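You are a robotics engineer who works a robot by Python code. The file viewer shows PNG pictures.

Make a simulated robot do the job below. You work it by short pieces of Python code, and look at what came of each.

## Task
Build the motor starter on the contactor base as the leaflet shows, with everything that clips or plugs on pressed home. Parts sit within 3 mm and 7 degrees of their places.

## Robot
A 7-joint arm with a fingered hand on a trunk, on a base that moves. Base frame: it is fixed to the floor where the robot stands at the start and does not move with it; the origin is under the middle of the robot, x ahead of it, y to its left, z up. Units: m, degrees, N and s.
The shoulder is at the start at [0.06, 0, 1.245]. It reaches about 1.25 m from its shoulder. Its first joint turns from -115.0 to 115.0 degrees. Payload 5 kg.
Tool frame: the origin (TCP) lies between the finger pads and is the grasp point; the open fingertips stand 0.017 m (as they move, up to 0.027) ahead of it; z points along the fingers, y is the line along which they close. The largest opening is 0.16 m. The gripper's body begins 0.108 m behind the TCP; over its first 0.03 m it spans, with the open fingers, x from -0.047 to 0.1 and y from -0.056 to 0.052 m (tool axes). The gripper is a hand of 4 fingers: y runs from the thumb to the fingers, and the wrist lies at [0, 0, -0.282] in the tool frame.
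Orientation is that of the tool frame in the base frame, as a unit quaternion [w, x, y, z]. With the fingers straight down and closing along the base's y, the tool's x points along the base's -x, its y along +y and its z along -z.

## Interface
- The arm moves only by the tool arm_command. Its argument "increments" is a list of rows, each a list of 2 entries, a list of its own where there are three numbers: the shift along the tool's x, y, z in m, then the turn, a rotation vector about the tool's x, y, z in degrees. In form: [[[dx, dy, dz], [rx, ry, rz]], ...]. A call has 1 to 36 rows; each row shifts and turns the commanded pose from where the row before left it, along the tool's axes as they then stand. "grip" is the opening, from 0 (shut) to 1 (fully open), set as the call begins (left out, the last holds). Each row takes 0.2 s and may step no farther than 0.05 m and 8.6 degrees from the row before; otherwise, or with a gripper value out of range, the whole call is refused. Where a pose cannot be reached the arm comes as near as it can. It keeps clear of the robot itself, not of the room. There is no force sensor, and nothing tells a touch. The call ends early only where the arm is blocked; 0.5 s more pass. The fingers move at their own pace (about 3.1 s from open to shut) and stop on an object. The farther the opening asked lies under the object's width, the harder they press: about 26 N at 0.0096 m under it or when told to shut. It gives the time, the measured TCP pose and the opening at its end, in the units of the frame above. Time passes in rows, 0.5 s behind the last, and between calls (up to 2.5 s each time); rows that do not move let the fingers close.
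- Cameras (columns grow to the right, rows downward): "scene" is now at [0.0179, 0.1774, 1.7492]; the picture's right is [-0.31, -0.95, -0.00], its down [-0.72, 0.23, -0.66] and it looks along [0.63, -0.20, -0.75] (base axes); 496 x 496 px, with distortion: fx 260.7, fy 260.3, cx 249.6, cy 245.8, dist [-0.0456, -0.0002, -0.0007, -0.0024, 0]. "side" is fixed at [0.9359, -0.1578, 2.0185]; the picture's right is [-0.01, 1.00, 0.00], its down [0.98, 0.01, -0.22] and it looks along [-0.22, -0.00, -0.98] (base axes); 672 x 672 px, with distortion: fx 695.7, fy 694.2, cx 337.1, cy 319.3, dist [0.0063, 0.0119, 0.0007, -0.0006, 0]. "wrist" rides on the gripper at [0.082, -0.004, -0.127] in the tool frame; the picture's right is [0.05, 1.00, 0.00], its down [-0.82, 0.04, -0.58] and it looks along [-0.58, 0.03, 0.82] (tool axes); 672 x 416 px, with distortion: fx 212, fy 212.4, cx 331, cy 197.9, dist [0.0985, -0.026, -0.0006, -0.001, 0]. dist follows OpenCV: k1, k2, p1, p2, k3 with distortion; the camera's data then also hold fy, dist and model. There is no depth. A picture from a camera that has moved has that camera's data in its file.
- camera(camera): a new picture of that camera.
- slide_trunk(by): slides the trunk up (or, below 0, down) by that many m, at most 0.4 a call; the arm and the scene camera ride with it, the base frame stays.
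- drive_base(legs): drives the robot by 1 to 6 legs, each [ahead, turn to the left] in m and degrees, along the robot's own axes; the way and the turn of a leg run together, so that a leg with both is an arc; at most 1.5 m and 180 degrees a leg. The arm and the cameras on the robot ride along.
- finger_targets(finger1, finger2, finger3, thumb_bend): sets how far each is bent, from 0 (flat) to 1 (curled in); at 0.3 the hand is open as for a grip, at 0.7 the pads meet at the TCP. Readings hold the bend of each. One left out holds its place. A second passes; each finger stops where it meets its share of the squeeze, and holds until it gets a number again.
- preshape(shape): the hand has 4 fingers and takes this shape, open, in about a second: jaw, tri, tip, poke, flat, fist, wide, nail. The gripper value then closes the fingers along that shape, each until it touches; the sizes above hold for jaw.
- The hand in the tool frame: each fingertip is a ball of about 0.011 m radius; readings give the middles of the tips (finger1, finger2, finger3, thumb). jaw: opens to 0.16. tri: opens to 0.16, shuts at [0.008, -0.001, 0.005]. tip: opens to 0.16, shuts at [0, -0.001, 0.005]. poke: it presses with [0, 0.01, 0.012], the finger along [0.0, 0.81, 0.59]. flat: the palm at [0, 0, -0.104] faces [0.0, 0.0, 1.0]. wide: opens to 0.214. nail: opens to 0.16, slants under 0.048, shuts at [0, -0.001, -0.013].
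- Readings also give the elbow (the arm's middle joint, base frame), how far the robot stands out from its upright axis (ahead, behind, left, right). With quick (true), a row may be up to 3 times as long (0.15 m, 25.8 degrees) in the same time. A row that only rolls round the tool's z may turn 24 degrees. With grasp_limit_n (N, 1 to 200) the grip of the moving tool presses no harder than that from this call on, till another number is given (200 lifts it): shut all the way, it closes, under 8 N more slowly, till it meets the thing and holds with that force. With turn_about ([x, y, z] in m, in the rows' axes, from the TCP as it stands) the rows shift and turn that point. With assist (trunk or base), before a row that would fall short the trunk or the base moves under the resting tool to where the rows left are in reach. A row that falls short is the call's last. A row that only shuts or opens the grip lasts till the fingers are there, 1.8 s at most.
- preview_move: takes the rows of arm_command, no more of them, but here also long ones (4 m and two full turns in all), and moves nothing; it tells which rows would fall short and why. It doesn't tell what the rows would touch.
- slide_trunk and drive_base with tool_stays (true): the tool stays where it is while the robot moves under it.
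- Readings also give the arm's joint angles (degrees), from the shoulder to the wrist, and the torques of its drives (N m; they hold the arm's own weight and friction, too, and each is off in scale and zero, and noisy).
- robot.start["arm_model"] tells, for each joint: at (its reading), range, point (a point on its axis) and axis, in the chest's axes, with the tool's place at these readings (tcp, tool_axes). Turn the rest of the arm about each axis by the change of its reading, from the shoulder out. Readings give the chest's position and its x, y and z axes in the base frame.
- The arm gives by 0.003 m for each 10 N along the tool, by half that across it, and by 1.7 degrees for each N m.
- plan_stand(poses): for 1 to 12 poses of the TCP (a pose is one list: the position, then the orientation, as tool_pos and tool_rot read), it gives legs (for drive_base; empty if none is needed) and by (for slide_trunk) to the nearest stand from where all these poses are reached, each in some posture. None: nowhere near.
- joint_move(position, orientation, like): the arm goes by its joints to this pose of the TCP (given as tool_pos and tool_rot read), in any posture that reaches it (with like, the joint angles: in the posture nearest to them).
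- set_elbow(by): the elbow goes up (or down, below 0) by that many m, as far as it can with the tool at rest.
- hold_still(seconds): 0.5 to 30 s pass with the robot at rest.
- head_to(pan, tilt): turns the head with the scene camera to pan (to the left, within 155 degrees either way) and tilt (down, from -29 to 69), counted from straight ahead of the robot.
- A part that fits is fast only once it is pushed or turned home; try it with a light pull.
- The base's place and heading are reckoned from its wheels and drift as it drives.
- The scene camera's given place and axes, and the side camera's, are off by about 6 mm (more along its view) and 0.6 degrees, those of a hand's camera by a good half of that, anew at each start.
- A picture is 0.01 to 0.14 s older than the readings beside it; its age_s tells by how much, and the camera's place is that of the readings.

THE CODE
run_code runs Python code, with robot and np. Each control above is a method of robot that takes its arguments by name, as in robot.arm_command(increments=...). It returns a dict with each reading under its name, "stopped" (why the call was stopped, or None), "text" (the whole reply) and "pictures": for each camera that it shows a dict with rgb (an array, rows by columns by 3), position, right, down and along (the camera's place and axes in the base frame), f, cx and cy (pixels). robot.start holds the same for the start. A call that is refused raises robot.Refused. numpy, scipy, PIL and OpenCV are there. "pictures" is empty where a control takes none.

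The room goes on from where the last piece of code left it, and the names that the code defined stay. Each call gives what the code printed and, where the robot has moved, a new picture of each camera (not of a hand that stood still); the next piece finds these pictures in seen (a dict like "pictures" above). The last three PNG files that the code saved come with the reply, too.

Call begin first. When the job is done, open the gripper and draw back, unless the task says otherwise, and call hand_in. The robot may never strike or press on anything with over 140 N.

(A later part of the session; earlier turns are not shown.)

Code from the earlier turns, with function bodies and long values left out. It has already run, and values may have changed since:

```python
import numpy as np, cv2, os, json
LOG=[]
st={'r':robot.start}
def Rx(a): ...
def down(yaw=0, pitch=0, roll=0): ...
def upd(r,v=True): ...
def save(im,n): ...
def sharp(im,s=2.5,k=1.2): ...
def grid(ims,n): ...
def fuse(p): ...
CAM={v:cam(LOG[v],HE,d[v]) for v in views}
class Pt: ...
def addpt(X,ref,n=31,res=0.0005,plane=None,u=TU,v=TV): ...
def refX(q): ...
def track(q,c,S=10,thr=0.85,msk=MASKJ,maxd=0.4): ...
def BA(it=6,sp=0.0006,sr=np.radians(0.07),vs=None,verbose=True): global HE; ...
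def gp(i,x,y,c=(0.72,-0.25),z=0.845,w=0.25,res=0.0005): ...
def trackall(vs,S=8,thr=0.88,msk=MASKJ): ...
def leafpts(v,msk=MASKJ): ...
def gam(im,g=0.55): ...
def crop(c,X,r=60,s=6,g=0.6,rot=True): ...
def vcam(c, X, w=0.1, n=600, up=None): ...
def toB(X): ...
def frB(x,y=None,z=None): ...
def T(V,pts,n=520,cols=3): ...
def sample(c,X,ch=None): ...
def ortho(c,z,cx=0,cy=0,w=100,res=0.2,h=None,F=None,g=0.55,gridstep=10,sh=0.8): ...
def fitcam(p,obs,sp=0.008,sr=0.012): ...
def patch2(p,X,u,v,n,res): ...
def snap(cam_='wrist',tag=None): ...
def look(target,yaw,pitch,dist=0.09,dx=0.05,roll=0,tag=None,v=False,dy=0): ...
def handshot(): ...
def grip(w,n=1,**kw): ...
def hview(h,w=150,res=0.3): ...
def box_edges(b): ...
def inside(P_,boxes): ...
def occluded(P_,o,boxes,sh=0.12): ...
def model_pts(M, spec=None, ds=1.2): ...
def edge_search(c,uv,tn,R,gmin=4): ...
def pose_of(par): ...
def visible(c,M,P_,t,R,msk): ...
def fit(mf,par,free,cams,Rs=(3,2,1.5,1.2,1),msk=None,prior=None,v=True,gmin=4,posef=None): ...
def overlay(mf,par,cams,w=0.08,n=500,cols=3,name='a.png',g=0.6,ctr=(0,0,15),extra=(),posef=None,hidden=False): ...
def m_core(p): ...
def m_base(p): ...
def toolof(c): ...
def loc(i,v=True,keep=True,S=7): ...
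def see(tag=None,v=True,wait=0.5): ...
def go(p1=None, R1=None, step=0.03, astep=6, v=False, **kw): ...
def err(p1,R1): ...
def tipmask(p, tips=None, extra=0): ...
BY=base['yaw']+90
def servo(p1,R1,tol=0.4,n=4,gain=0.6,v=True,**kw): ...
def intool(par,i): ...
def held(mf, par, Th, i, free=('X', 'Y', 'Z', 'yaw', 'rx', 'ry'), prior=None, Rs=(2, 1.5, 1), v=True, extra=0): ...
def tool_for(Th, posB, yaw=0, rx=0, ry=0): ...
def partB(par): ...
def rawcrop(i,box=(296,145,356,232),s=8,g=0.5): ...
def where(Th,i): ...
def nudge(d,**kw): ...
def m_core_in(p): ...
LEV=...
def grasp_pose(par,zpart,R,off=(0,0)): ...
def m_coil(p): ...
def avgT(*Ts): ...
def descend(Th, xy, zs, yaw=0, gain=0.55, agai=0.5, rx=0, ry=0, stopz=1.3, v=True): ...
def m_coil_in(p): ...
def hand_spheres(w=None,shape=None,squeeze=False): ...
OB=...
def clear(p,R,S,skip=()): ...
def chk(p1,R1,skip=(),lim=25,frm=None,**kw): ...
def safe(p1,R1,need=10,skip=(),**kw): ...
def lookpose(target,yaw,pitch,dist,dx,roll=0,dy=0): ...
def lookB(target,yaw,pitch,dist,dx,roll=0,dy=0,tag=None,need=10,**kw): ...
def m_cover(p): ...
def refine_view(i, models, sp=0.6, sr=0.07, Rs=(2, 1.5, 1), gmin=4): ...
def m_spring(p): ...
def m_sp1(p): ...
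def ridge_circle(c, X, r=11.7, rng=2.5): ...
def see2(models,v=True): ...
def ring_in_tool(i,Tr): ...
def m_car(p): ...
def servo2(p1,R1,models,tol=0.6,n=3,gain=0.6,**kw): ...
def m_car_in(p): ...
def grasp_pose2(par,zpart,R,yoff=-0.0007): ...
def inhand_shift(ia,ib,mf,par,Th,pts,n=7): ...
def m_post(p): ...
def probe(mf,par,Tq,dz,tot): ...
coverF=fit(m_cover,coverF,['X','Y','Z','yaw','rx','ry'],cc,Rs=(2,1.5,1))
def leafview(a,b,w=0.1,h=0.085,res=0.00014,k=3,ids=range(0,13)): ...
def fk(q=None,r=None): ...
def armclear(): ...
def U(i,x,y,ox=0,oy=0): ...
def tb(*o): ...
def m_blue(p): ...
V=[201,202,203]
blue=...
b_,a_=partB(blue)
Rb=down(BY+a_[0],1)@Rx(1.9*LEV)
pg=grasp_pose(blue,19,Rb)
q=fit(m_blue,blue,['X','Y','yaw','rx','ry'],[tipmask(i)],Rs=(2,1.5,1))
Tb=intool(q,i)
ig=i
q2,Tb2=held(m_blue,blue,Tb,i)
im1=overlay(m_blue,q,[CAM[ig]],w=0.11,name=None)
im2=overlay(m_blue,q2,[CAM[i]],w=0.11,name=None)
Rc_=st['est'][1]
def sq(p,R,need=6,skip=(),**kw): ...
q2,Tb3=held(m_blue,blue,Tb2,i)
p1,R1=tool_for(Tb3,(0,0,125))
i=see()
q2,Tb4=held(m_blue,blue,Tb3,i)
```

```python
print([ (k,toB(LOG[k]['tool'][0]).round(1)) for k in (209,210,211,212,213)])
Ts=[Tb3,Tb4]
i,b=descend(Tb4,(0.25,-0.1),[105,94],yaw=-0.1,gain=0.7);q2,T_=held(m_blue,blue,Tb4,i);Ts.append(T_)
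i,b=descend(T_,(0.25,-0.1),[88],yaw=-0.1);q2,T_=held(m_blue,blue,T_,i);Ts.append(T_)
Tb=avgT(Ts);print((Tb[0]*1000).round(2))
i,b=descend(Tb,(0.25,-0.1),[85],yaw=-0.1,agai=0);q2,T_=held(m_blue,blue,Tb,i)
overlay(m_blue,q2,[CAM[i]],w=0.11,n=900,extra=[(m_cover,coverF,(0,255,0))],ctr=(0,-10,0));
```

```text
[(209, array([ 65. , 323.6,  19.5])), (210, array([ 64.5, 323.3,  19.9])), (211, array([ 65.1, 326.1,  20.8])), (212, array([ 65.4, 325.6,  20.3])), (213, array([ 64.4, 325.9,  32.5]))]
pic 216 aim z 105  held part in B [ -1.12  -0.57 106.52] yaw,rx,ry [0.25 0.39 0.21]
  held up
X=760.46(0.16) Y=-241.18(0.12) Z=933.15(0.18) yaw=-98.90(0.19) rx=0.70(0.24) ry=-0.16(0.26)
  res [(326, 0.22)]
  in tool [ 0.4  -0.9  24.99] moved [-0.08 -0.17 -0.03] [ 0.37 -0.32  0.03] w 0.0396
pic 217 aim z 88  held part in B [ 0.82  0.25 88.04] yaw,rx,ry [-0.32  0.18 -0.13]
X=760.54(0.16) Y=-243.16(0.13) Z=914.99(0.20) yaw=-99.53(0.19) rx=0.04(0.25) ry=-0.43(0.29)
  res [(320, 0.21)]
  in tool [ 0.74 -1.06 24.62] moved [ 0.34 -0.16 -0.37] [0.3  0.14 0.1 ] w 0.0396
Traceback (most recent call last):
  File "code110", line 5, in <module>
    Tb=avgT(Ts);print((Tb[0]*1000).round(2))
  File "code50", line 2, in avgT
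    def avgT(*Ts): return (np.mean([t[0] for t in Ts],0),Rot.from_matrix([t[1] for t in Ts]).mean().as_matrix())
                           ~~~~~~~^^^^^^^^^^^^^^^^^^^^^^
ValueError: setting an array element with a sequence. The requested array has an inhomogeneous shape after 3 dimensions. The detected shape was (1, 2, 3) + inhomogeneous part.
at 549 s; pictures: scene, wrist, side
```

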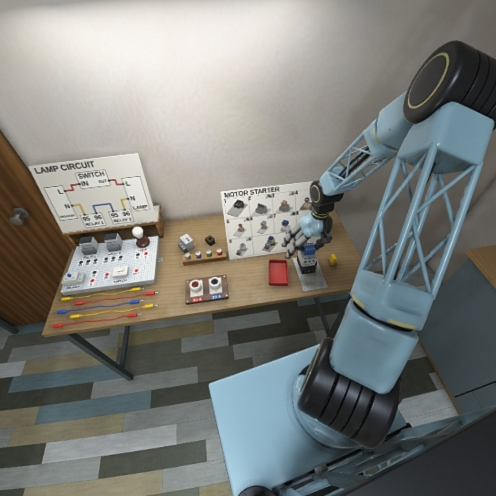

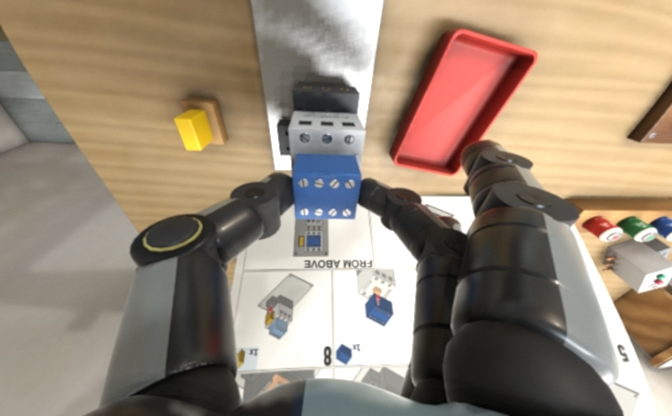

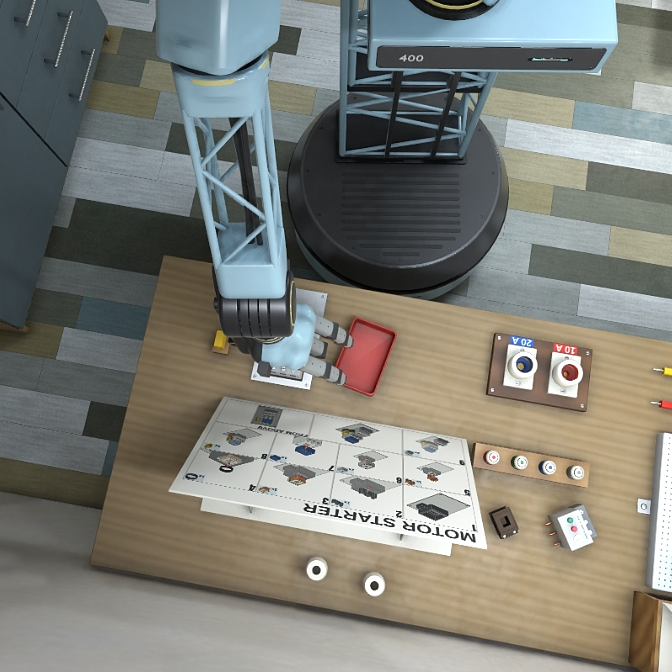

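```python
Tb=avgT(*Ts);print((Tb[0]*1000).round(2))
i,b=descend(Tb,(0.25,-0.1),[85.5,84],yaw=-0.1,agai=0,gain=0.5);q2,T_=held(m_blue,blue,Tb,i)
overlay(m_blue,q2,[CAM[i]],w=0.11,n=900,extra=[(m_cover,coverF,(0,255,0))],ctr=(0,-10,0));
```

```text
[ 0.56 -0.85 24.89]
pic 218 aim z 85.5  held part in B [ 0.67 -0.84 86.04] yaw,rx,ry [-0.33 -0.14 -0.01]
pic 219 aim z 84  held part in B [-0.12 -0.42 83.11] yaw,rx,ry [-0.33 -0.15 -0.01]
X=760.18(0.16) Y=-242.19(0.13) Z=909.94(0.20) yaw=-99.45(0.19) rx=-0.05(0.24) ry=-0.36(0.30)
  res [(319, 0.22)]
  in tool [ 0.74 -1.06 24.66] moved [ 0.18 -0.21 -0.24] [ 0.36 -0.1   0.  ] w 0.0396
at 551 s; pictures: scene, wrist, side, a.png
```

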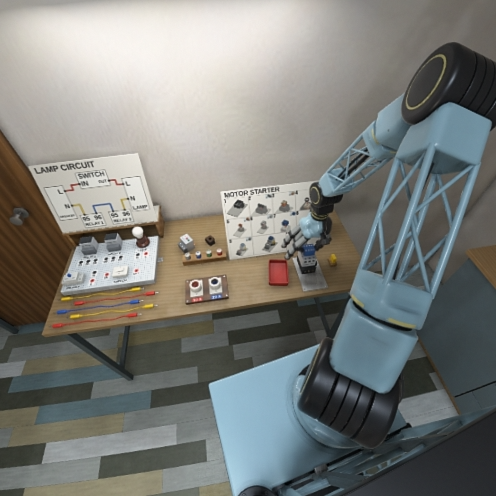

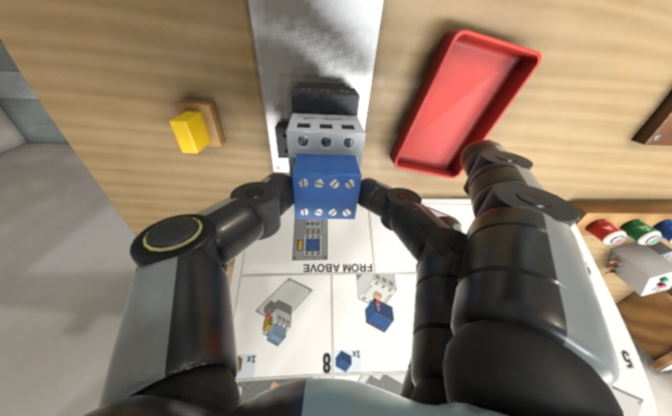

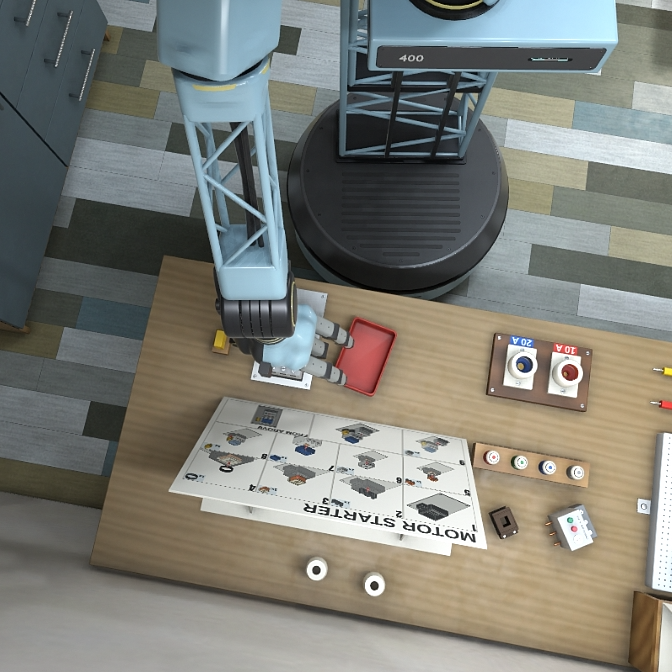

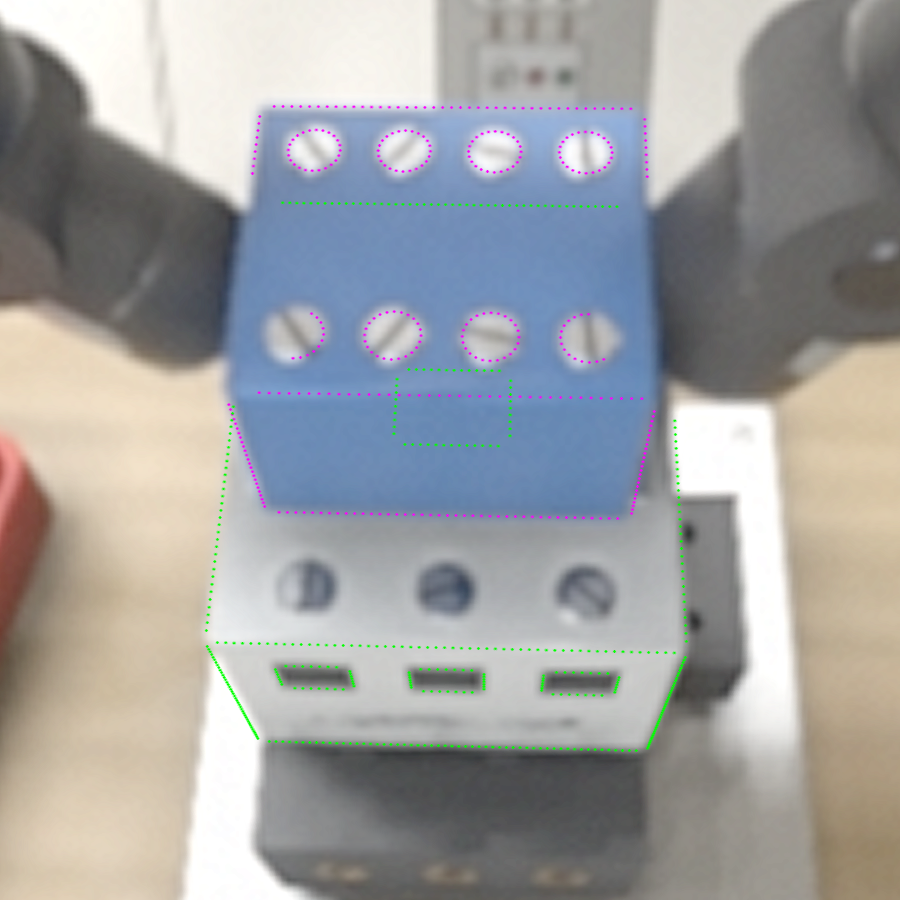

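```python
Tb=avgT(Tb,T_)
i,b=descend(Tb,(0.2,-0.1),[81.5,79.5,78,76.5,75.3],yaw=-0.1,agai=0,gain=0.5,stopz=1.0);q2,T_=held(m_blue,blue,Tb,i);partB(q2)
overlay(m_blue,q2,[CAM[i]],w=0.11,n=900,extra=[(m_cover,coverF,(0,255,0))],ctr=(0,-10,0));print(st['r']['joint torques'])
```

```text
pic 220 aim z 81.5  held part in B [ 1.24 -0.12 81.72] yaw,rx,ry [-0.32 -0.04 -0.18]
pic 221 aim z 79.5  held part in B [ 0.29 -0.1  79.81] yaw,rx,ry [-0.35 -0.06 -0.2 ]
pic 222 aim z 78  held part in B [ 0.57  0.   78.56] yaw,rx,ry [-0.28 -0.08 -0.13]
pic 223 aim z 76.5  held part in B [ 0.48  0.19 76.05] yaw,rx,ry [-0.35  0.01 -0.18]
pic 224 aim z 75.3  held part in B [ 0.17  0.27 75.67] yaw,rx,ry [-0.37  0.07 -0.26]
X=760.89(0.15) Y=-242.39(0.13) Z=902.79(0.19) yaw=-99.72(0.18) rx=-0.44(0.21) ry=-1.01(0.29)
  res [(319, 0.17)]
  in tool [ 0.78 -0.96 24.25] moved [ 0.13  0.   -0.52] [0.75 0.5  0.25] w 0.0396
  part in B [ 0.18  0.13 76.19] yaw,rx,ry [-0.62 -0.44 -1.01]
[0.08, -37.67, 2.31, -5.5, 0.19, 0.85, -0.39]
at 557 s; pictures: scene, wrist, side, a.png
```

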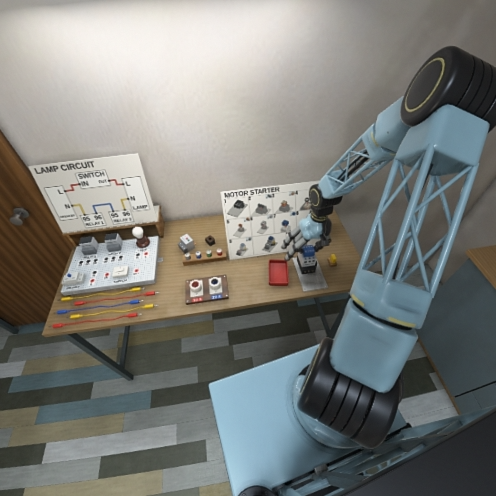

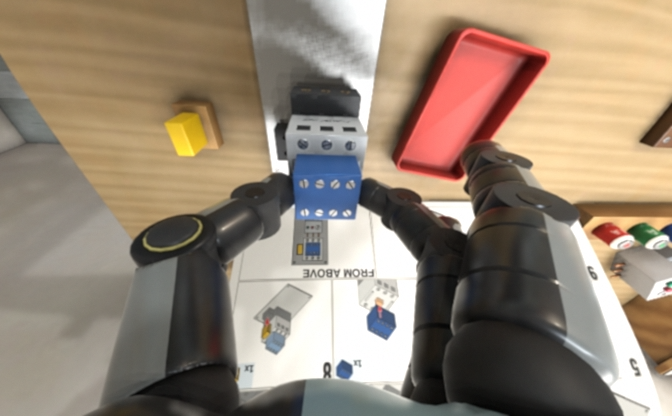

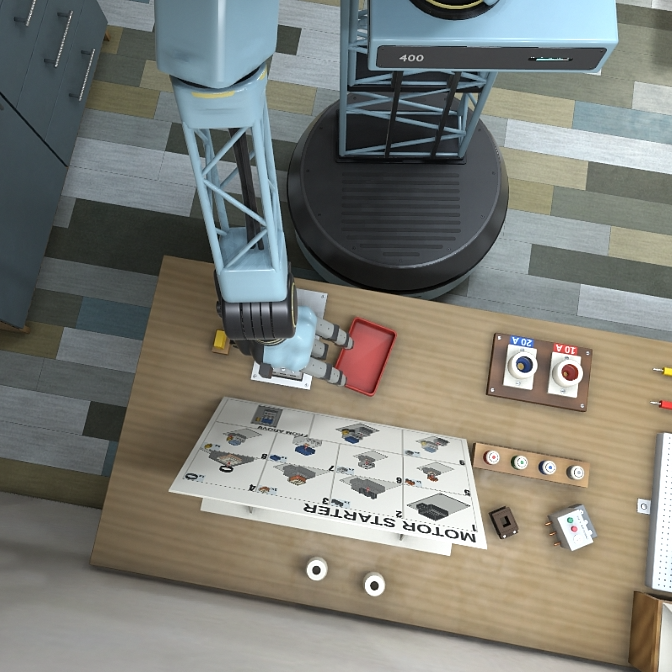

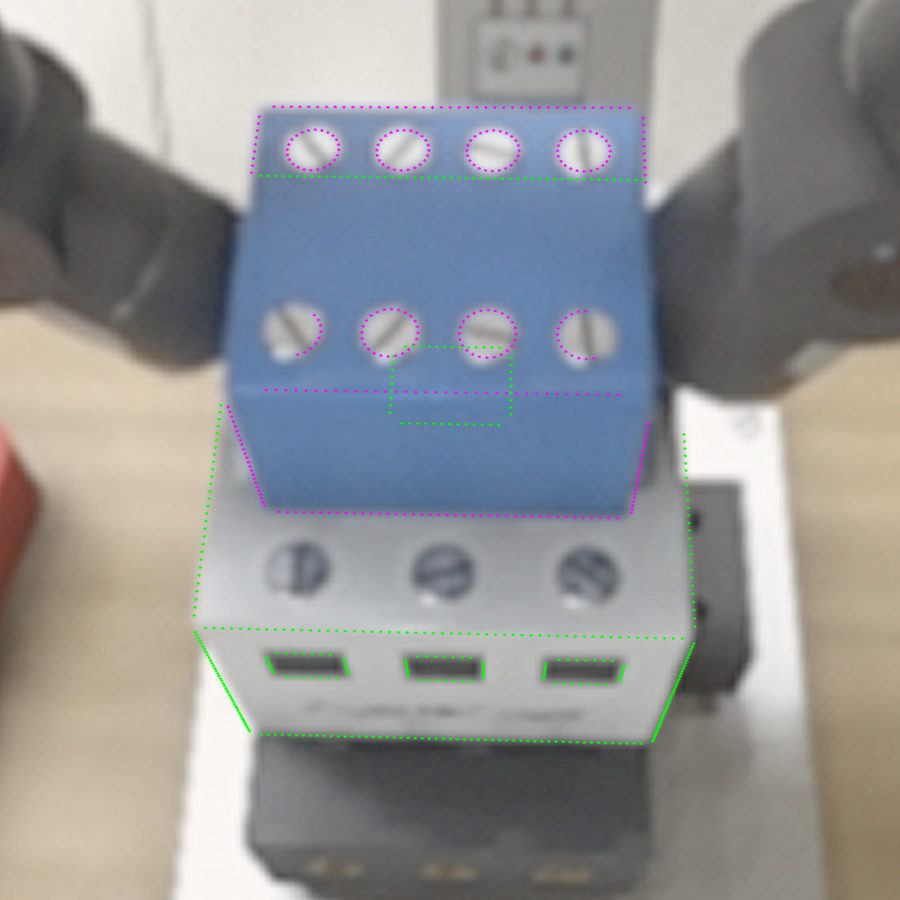

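```python
grip(0.0,2,grasp_limit_n=26);Tq=T_;tot=0
for dz in(-1.5,-1.5,-1.5,-1.5,-1.5,-1.5):
    Tq,tot,i=probe(m_blue,blue,Tq,dz,tot)
q2,T_=held(m_blue,blue,Tq,i)
overlay(m_blue,q2,[CAM[i]],w=0.11,n=900,extra=[(m_cover,coverF,(0,255,0))],ctr=(0,-10,0));
```

```text
w 0.0398 [[0.0291, 0.095, 0.0037], [0.0004, 0.029, 0.0063], [-0.03, 0.0942, 0.0045], [-0.0003, -0.0315, 0.0031]] None
cmd -1.5 tcp z 100.31 tau2 -37.25   in tool [ 0.71 -0.72 23.95] moved [-0.07  0.24 -0.3 ] [ 0.34 -0.13  0.08] w 0.0398
  part in B [ 0.5   0.08 76.34] yaw,rx,ry [-0.63 -0.34 -1.26]
cmd -3.0 tcp z 100.12 tau2 -34.84   in tool [ 0.7  -0.46 23.74] moved [-0.01  0.26 -0.21] [-0.28  0.01 -0.16] w 0.0396
  part in B [ 0.4   0.08 76.38] yaw,rx,ry [-0.45 -0.34 -0.95]
cmd -4.5 tcp z 100.13 tau2 -32.67   in tool [ 0.8  -0.41 23.49] moved [ 0.1   0.05 -0.25] [0.13 0.16 0.08] w 0.0397
  part in B [ 0.46 -0.03 76.64] yaw,rx,ry [-0.52 -0.57 -1.06]
cmd -6.0 tcp z 99.79 tau2 -30.94   in tool [ 0.83 -0.28 23.21] moved [ 0.04  0.14 -0.28] [-0.1   0.02 -0.05] w 0.0398
  part in B [ 0.46 -0.06 76.57] yaw,rx,ry [-0.45 -0.49 -0.94]
cmd -7.5 tcp z 99.36 tau2 -29.98   in tool [ 0.8  -0.09 23.02] moved [-0.03  0.19 -0.19] [-0.24  0.02 -0.27] w 0.04
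  part in B [ 0.33  0.02 76.33] yaw,rx,ry [-0.19 -0.4  -0.71]
cmd -9.0 tcp z 99.14 tau2 -29.5   in tool [ 0.81 -0.08 22.89] moved [ 0.01  0.01 -0.13] [0.21 0.06 0.17] w 0.0398
  part in B [ 0.38  0.07 76.25] yaw,rx,ry [-0.37 -0.44 -0.94]
X=760.79(0.15) Y=-242.57(0.13) Z=902.85(0.18) yaw=-99.52(0.18) rx=-0.48(0.22) ry=-0.95(0.29)
  res [(311, 0.17)]
  in tool [ 0.82 -0.07 22.89] moved [0.01 0.01 0.  ] [0.02 0.04 0.05] w 0.0398
at 563 s; pictures: scene, wrist, side, a.png
```

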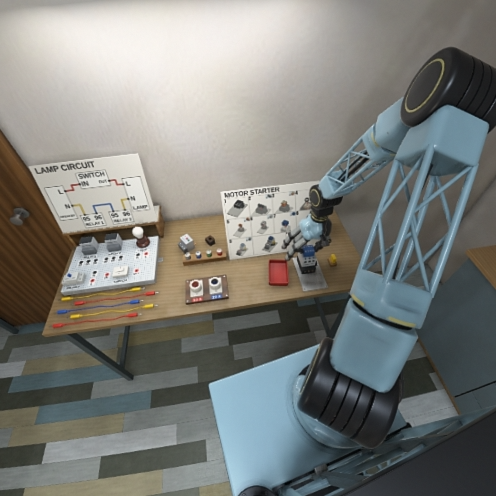

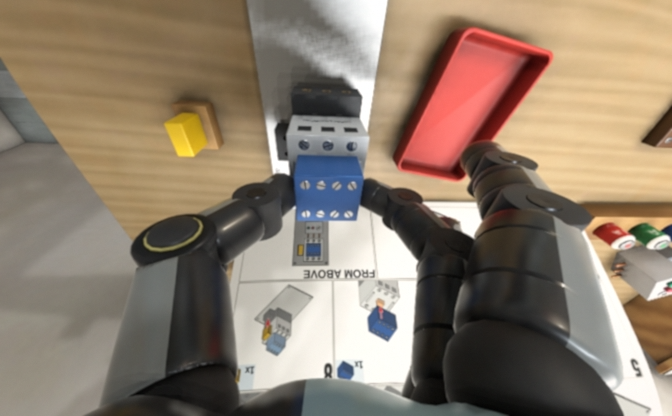

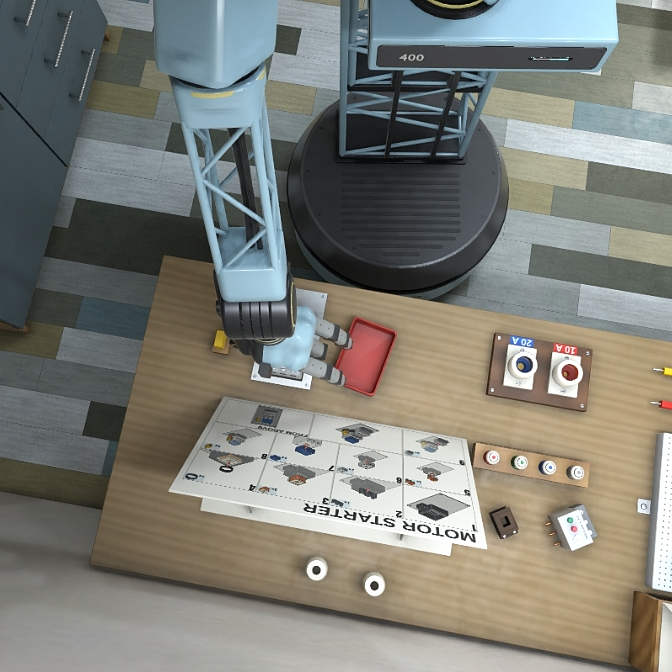

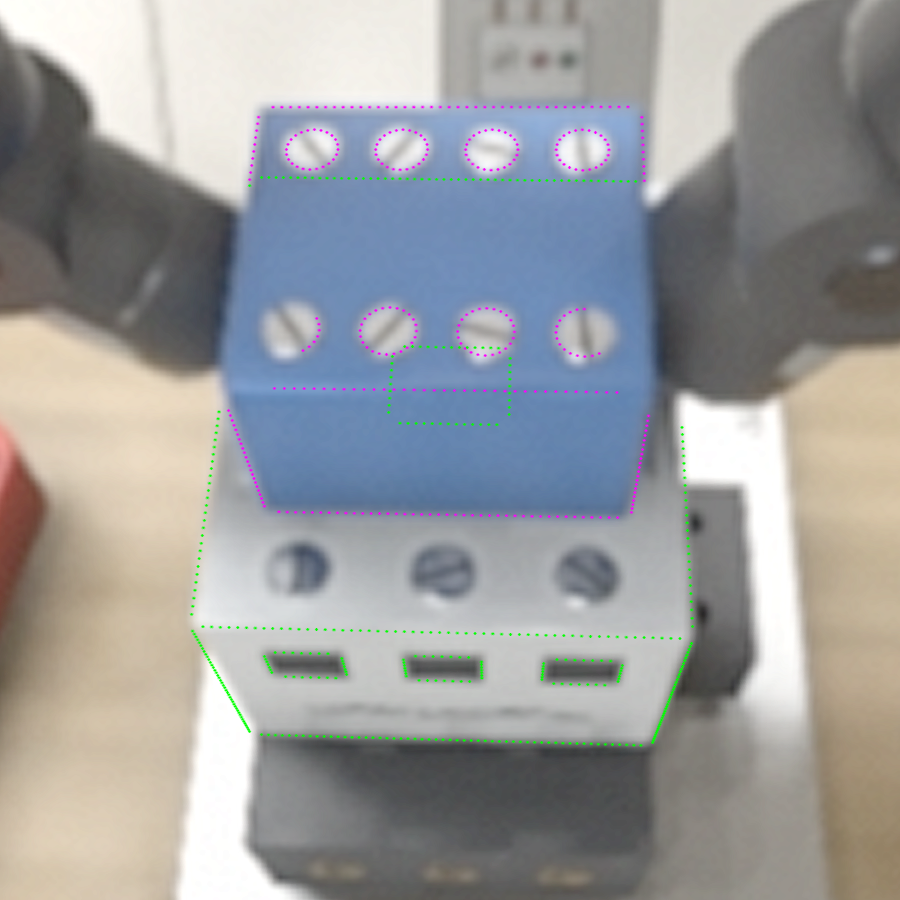

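```python
for dz in(4,4,1.5,1.5,1.5):
    Tq,tot,i=probe(m_blue,blue,Tq,dz,tot)
```

```text
cmd -5.0 tcp z 99.51 tau2 -32.75   in tool [ 0.78 -0.14 23.23] moved [-0.03 -0.06  0.33] [ 0.02 -0.17  0.  ] w 0.04
  part in B [ 0.31  0.05 76.29] yaw,rx,ry [-0.4  -0.33 -0.9 ]
cmd -1.0 tcp z 99.94 tau2 -36.74   in tool [ 0.78 -0.25 23.74] moved [ 0.   -0.11  0.52] [-0.09  0.06 -0.04] w 0.0403
  part in B [ 0.43  0.13 76.19] yaw,rx,ry [-0.31 -0.53 -0.77]
cmd 0.5 tcp z 100.07 tau2 -38.71   in tool [ 0.8  -0.31 23.87] moved [ 0.02 -0.06  0.13] [-0.01  0.05  0.03] w 0.0397
  part in B [ 0.47  0.14 76.19] yaw,rx,ry [-0.32 -0.59 -0.76]
cmd 2.0 tcp z 100.27 tau2 -39.17   in tool [ 0.71 -0.35 23.99] moved [-0.09 -0.04  0.12] [-0.03 -0.12 -0.03] w 0.0396
  part in B [ 0.45  0.15 76.28] yaw,rx,ry [-0.28 -0.45 -0.74]
cmd 3.5 tcp z 102.77 tau2 -40.05   in tool [ 0.71 -0.53 24.07] moved [ 0.   -0.18  0.07] [ 0.41 -0.22  0.05] w 0.0397
  part in B [ 0.58 -0.92 78.69] yaw,rx,ry [-0.39 -0.28 -1.24]
at 568 s; pictures: scene, wrist, side
```

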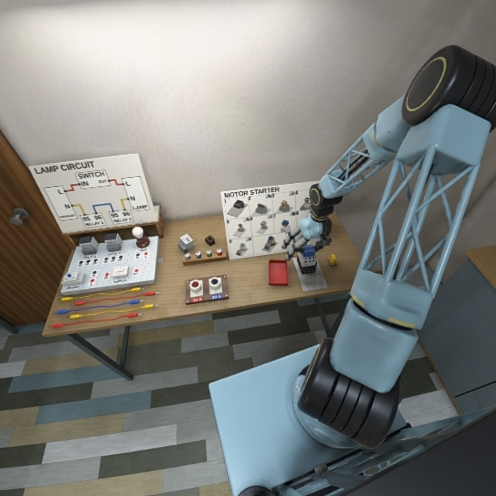

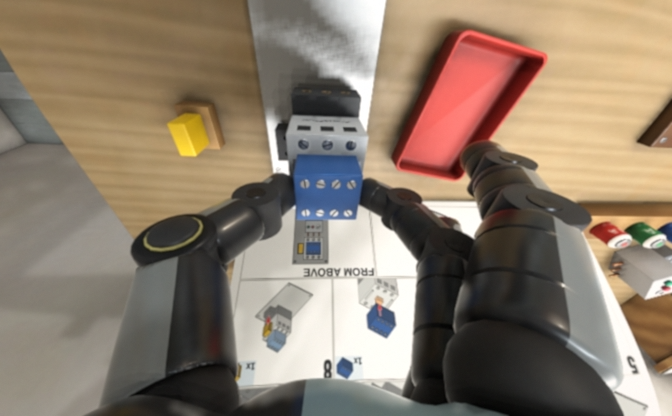

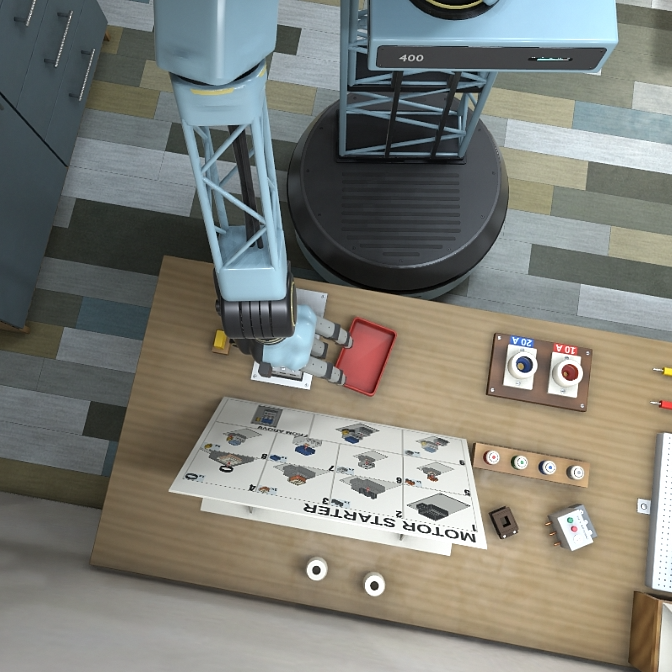

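```python
cand=[]
X=frB(0,0,75)
for k in range(186,199):
    c=CAM[k];print(k,toB(c['position']).round(),end=' | ')
ims=[np.ascontiguousarray(sharp(gam(vcam(CAM[k],X,0.09,600)['rgb'],1.3),4,1.0)) for k in (194,195,196,197)]
t,R=pose_of(coverF)
save(grid(ims,2),'a.png')
ims=[np.ascontiguousarray(sharp(gam(vcam(CAM[k],frB(0,-8,78),0.07,700)['rgb'],0.9),5,1.0)) for k in (222,224,230,235)]
save(grid(ims,2),'b.png')
```

```text
186 [ 99.  -1. 166.] | 187 [ 99.  -1. 165.] | 188 [ 99.  -1. 165.] | 189 [ 99.  -1. 166.] | 190 [ 99.  -1. 166.] | 191 [ 99.  -1. 166.] | 192 [ 99.  -1. 166.] | 193 [ 99.  -1. 166.] | 194 [100.   0. 167.] | 195 [183.   0. 180.] | 196 [ 130. -127.  181.] | 197 [   1. -192.  164.] | 198 [158. -40. 429.] |
at 568 s; pictures: a.png, b.png
```

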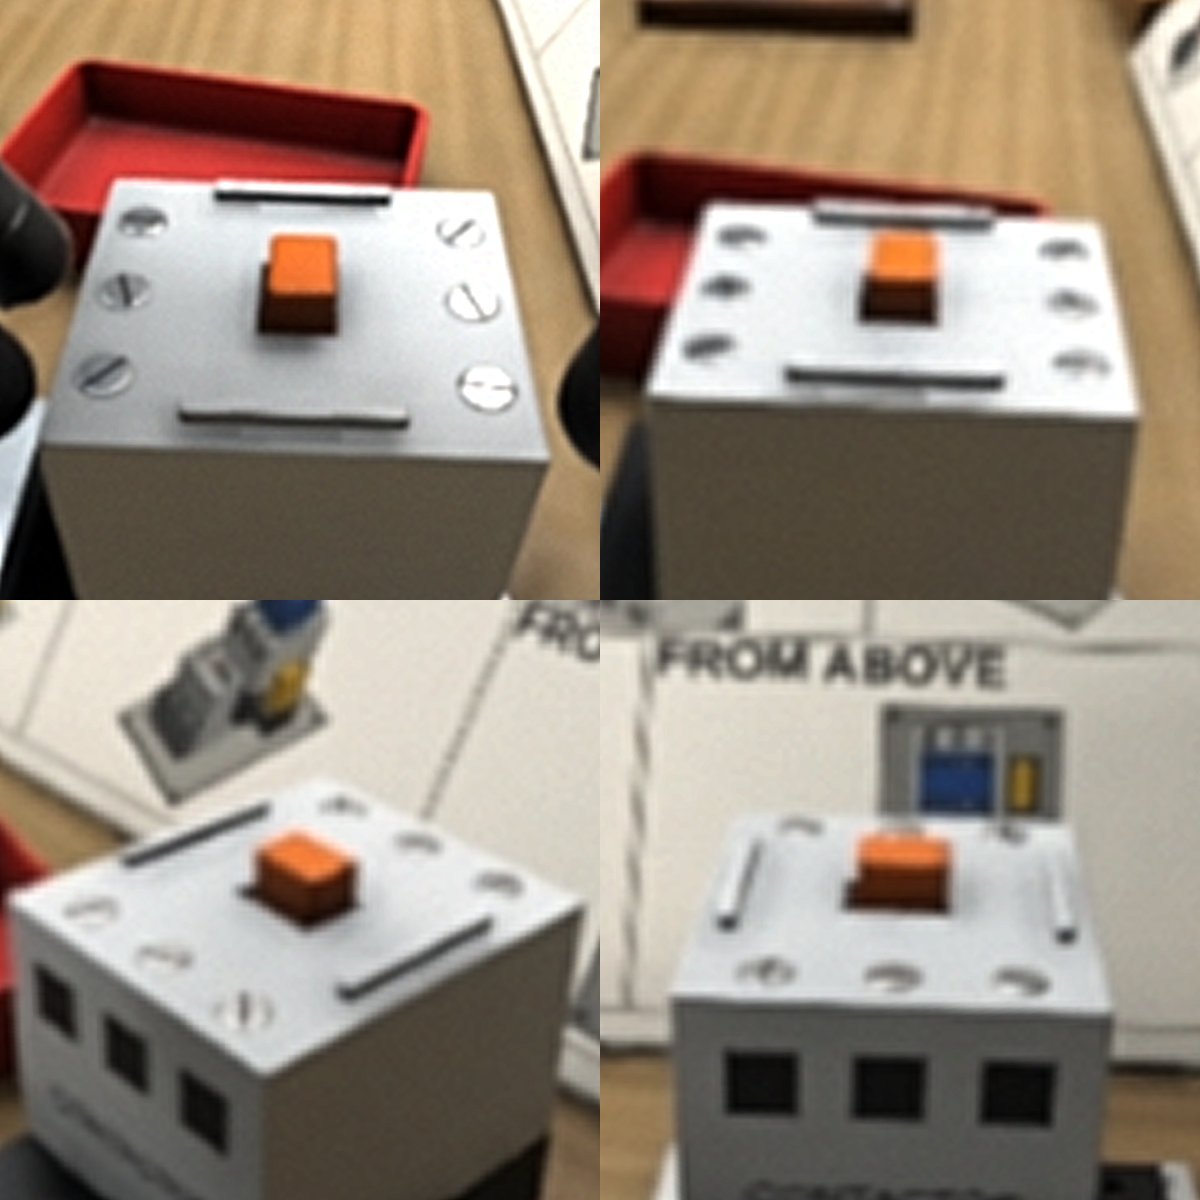

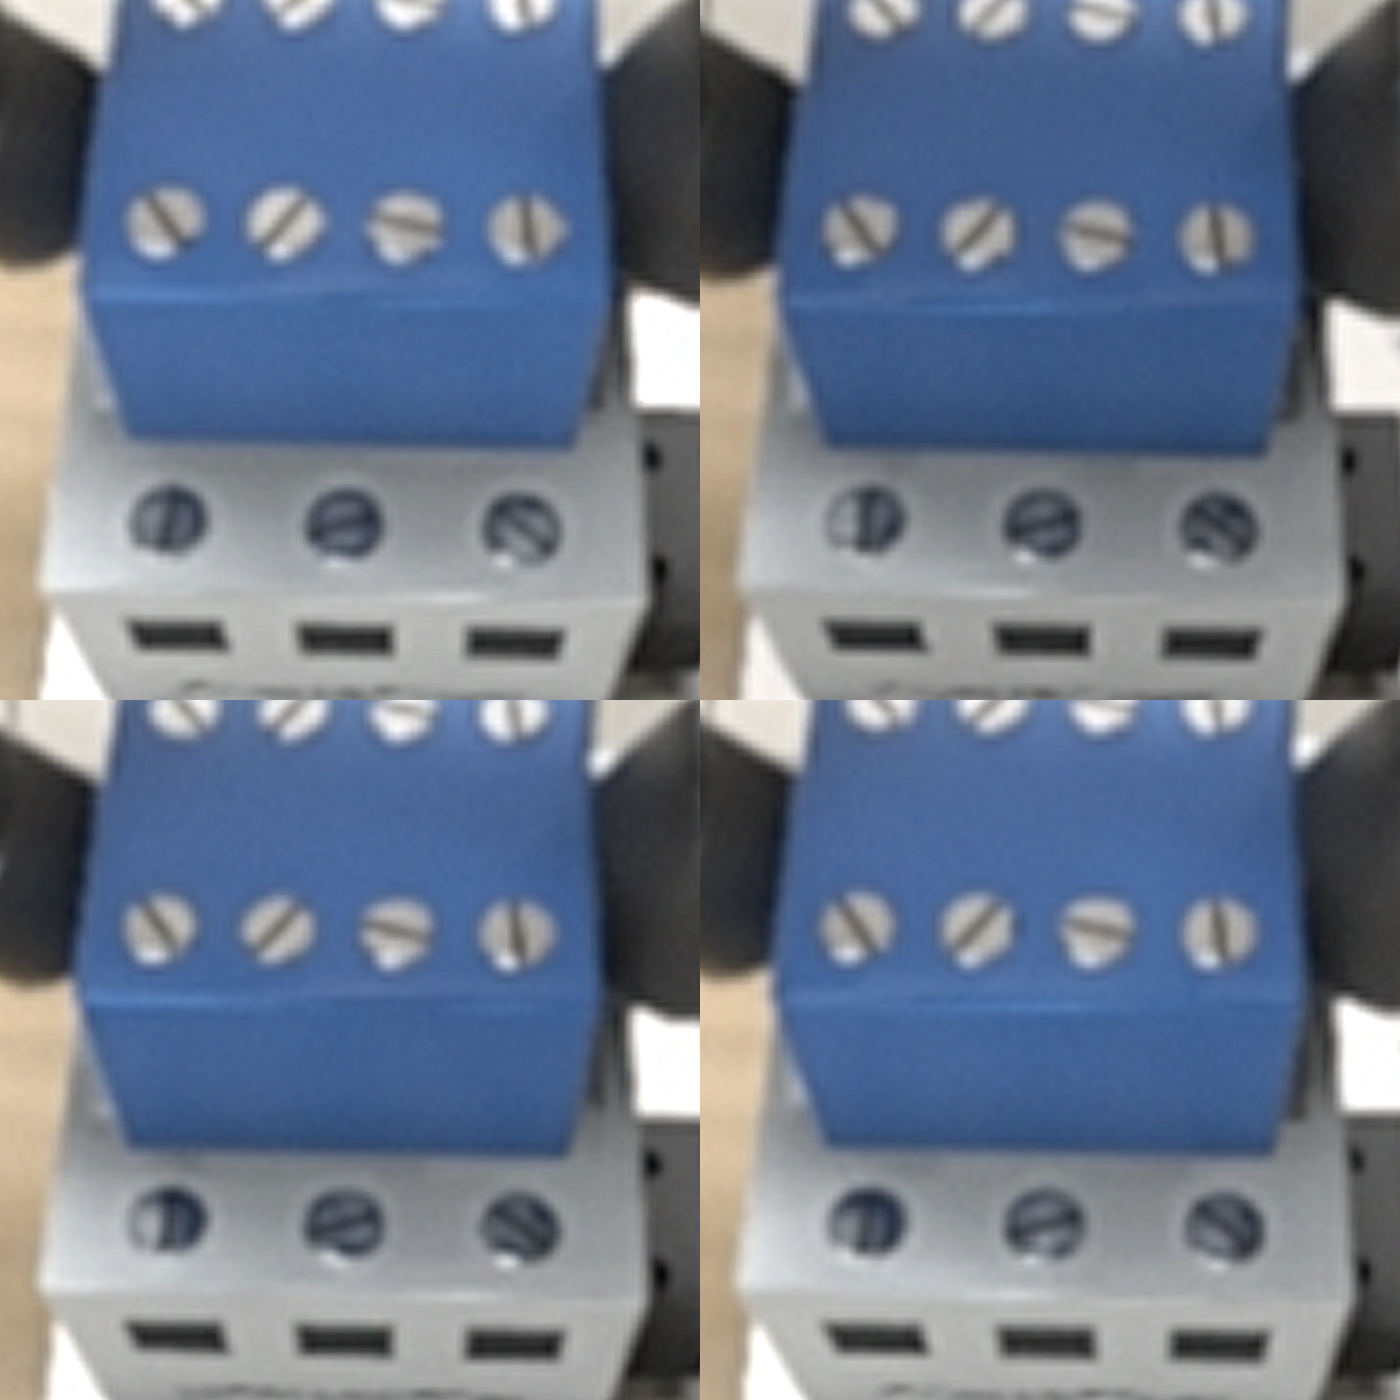

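```python
nudge([-0.3,0.8,0]);
for dz in(-2,-2,-4,-4,-2,-2,-2):
    Tq,tot,i=probe(m_blue,blue,Tq,dz,tot)
```

```text
cmd 1.5 tcp z 100.79 tau2 -39.69   in tool [ 0.71 -0.53 23.99] moved [-0.    0.   -0.08] [ 0.02 -0.15  0.02] w 0.0397
  part in B [ 0.56 -0.38 76.79] yaw,rx,ry [-0.45 -0.07 -1.28]
cmd -0.5 tcp z 100.15 tau2 -37.91   in tool [ 0.78 -0.5  23.88] moved [ 0.07  0.03 -0.1 ] [-0.16  0.33 -0.02] w 0.0397
  part in B [ 0.68 -0.32 76.25] yaw,rx,ry [-0.42 -0.43 -1.06]
cmd -4.5 tcp z 99.58 tau2 -34.47   in tool [ 0.95 -0.56 23.45] moved [ 0.16 -0.06 -0.43] [ 0.11 -0.01  0.21] w 0.0399
  part in B [ 0.86 -0.26 76.11] yaw,rx,ry [-0.64 -0.4  -1.24]
cmd -8.5 tcp z 99.17 tau2 -28.91   in tool [ 0.96 -0.38 22.75] moved [ 0.02  0.19 -0.7 ] [-0.13  0.03 -0.1 ] w 0.0399
  part in B [ 0.76 -0.31 76.4 ] yaw,rx,ry [-0.55 -0.37 -1.2 ]
cmd -10.5 tcp z 98.73 tau2 -26.16   in tool [ 1.02 -0.2  22.44] moved [ 0.06  0.18 -0.31] [-0.31  0.23 -0.11] w 0.0408
  part in B [ 0.68 -0.35 76.28] yaw,rx,ry [-0.39 -0.5  -0.9 ]
cmd -12.5 tcp z 98.23 tau2 -24.84   in tool [ 1.12  0.07 22.18] moved [ 0.1   0.27 -0.26] [-0.14  0.05  0.05] w 0.041
  part in B [ 0.48 -0.31 76.05] yaw,rx,ry [-0.48 -0.52 -0.8 ]
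cmd -14.5 tcp z 97.78 tau2 -22.82   in tool [ 1.17  0.29 21.58] moved [ 0.05  0.22 -0.6 ] [-0.02  0.01 -0.01] w 0.0418
  part in B [ 0.61 -0.27 76.2 ] yaw,rx,ry [-0.41 -0.53 -0.79]
at 575 s; pictures: scene, wrist, side
```

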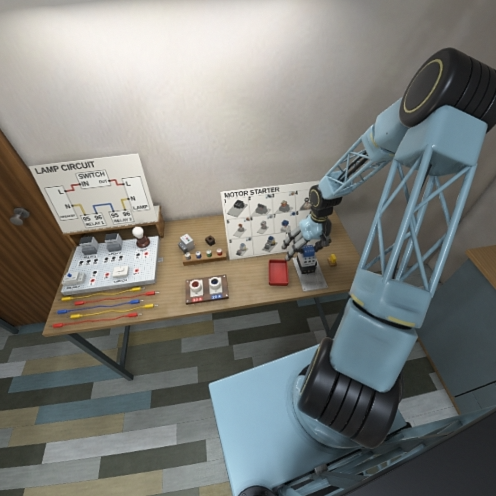

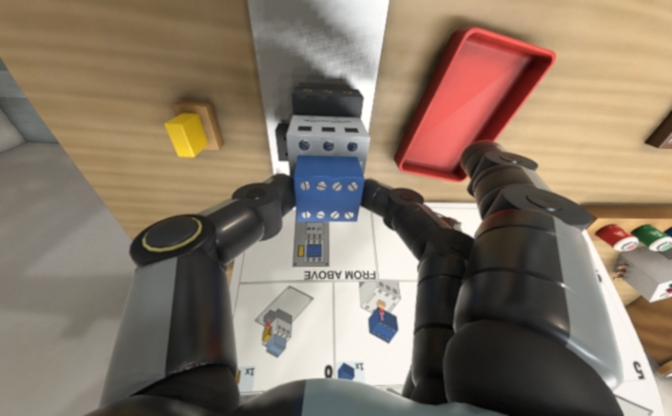

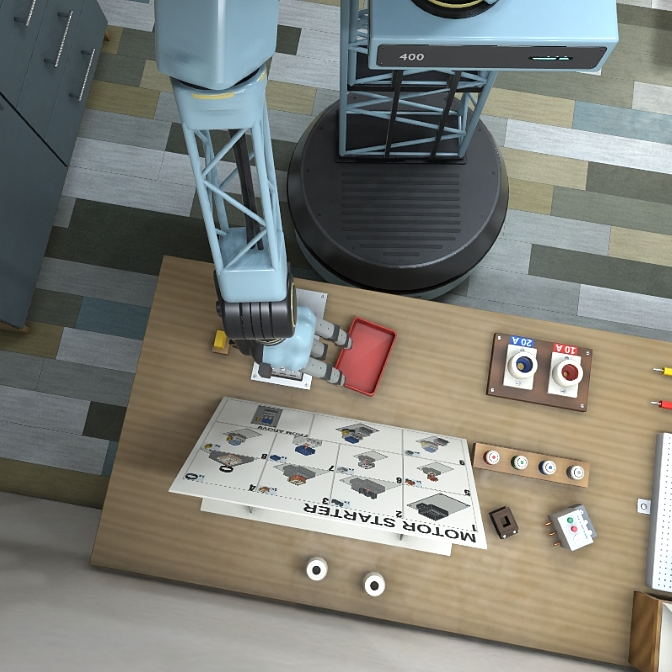

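```python
for dz in(6,6,2.5,1.5,1.5,1.0):
    Tq,tot,i=probe(m_blue,blue,Tq,dz,tot)
```

```text
cmd -8.5 tcp z 98.56 tau2 -29.61   in tool [ 1.02  0.03 22.26] moved [-0.16 -0.26  0.67] [ 0.17 -0.15 -0.02] w 0.0416
  part in B [ 0.67 -0.37 76.3 ] yaw,rx,ry [-0.39 -0.47 -0.86]
cmd -2.5 tcp z 99.09 tau2 -36.23   in tool [ 0.86 -0.13 22.94] moved [-0.15 -0.16  0.68] [ 0.08 -0.26 -0.05] w 0.0413
  part in B [ 0.64 -0.23 76.15] yaw,rx,ry [-0.37 -0.23 -0.88]
cmd 0.0 tcp z 99.41 tau2 -37.38   in tool [ 0.85 -0.32 23.21] moved [-0.01 -0.19  0.28] [0.12 0.01 0.14] w 0.0411
  part in B [-0.08  0.3  76.19] yaw,rx,ry [-0.53 -0.31 -1.  ]
cmd 1.5 tcp z 100.53 tau2 -39.25   in tool [ 0.81 -0.2  23.77] moved [-0.04  0.12  0.56] [-0.01  0.49 -0.15] w 0.041
  part in B [ 0.03  0.58 76.75] yaw,rx,ry [-0.36 -0.8  -1.  ]
cmd 3.0 tcp z 101.92 tau2 -39.77   in tool [ 0.81 -0.3  23.7 ] moved [-0.   -0.1  -0.07] [ 0.2  -0.11  0.02] w 0.041
  part in B [ 0.27  0.69 78.21] yaw,rx,ry [-0.35 -0.66 -1.2 ]
cmd 4.0 tcp z 103.43 tau2 -39.7   in tool [ 0.79 -0.31 23.72] moved [-0.02 -0.01  0.01] [ 0.04 -0.03  0.01] w 0.041
  part in B [ 0.07 -0.18 79.71] yaw,rx,ry [-0.42 -0.68 -1.27]
at 583 s; pictures: scene, wrist, side
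```

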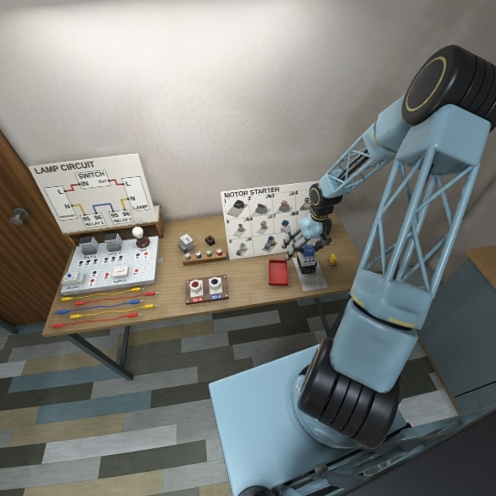

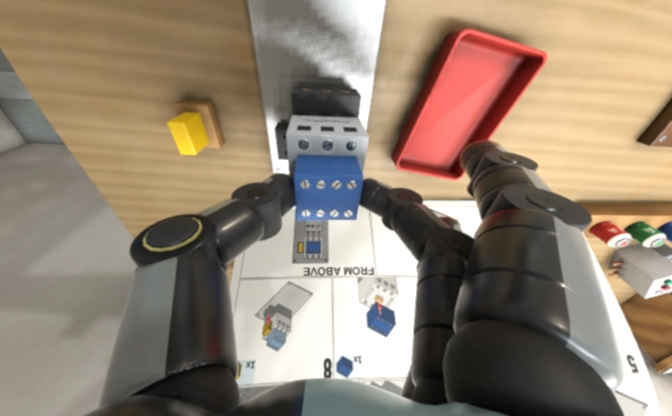

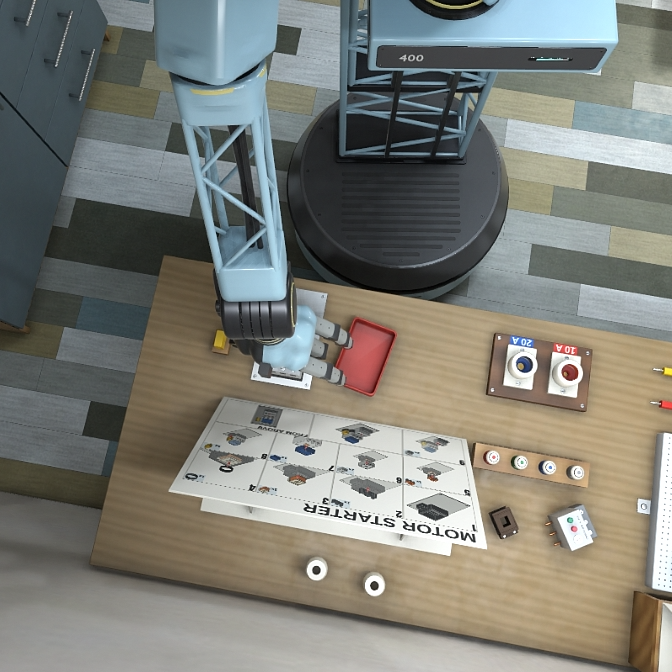

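```python
for dz in(-2,-2):
    Tq,tot,i=probe(m_blue,blue,Tq,dz,tot)
grip(0.047,3,grasp_limit_n=26);grip(0.062,3);i=see()
X=frB(0.2,0,76.2)*1000;blueF=dict(blue,X=X[0],Y=X[1],Z=X[2],yaw=BY-90,rx=0,ry=0)
blueF=fit(m_blue,blueF,['X','Y','Z','yaw','rx','ry'],[tipmask(i)],Rs=(2,1.5,1));partB(blueF);VB=[i]
nudge([0,0,45],step=0.015);OB['blue']=((0,0,91),(22,19,15),0)
for args in [((0,0,85),0,40,55,25),((0,0,85),45,45,55,25),((0,0,85),88,50,55,25)]:
    p_,R_=lookpose(*args);print(toB(p_).round(),chk(p_,R_))
```

```text
cmd 2.0 tcp z 101.74 tau2 -40.48   in tool [ 0.81 -0.24 23.77] moved [0.02 0.07 0.05] [-0.14  0.11 -0.01] w 0.041
  part in B [ 0.19 -0.09 77.97] yaw,rx,ry [-0.37 -0.77 -1.1 ]
cmd 0.0 tcp z 99.78 tau2 -38.8   in tool [ 0.83 -0.34 23.52] moved [ 0.02 -0.1  -0.24] [ 0.06 -0.18  0.06] w 0.041
  part in B [ 0.47 -0.1  76.25] yaw,rx,ry [-0.42 -0.61 -1.12]
w 0.0482 [[0.0291, 0.0984, 0.0012], [-0.0001, 0.0322, 0.0058], [-0.0297, 0.0975, 0.0021], [-0.0001, -0.034, 0.003]] None
w 0.0612 [[0.0303, 0.1221, -0.0131], [-0.0004, 0.0409, 0.0065], [-0.0306, 0.1242, -0.0152], [0.0009, -0.0426, 0.0045]] None
pic 251 n 47 / 47 med 0.08 d [-0.  -0.   0.5] sd [0.09 0.12 0.16] tcp B [ 0.91  0.26 99.59]
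X=760.73(0.13) Y=-242.83(0.12) Z=902.60(0.16) yaw=-99.78(0.17) rx=-0.23(0.21) ry=-1.09(0.27)
  res [(384, 0.2)]
  part in B [ 0.64  0.04 76.  ] yaw,rx,ry [-0.67 -0.23 -1.09]
[  0. -16. 143.] {}
[ 15. -15. 142.] {}
[ 26.  -1. 140.] {'blue': (21, 2)}
at 589 s; pictures: scene, wrist, side
```

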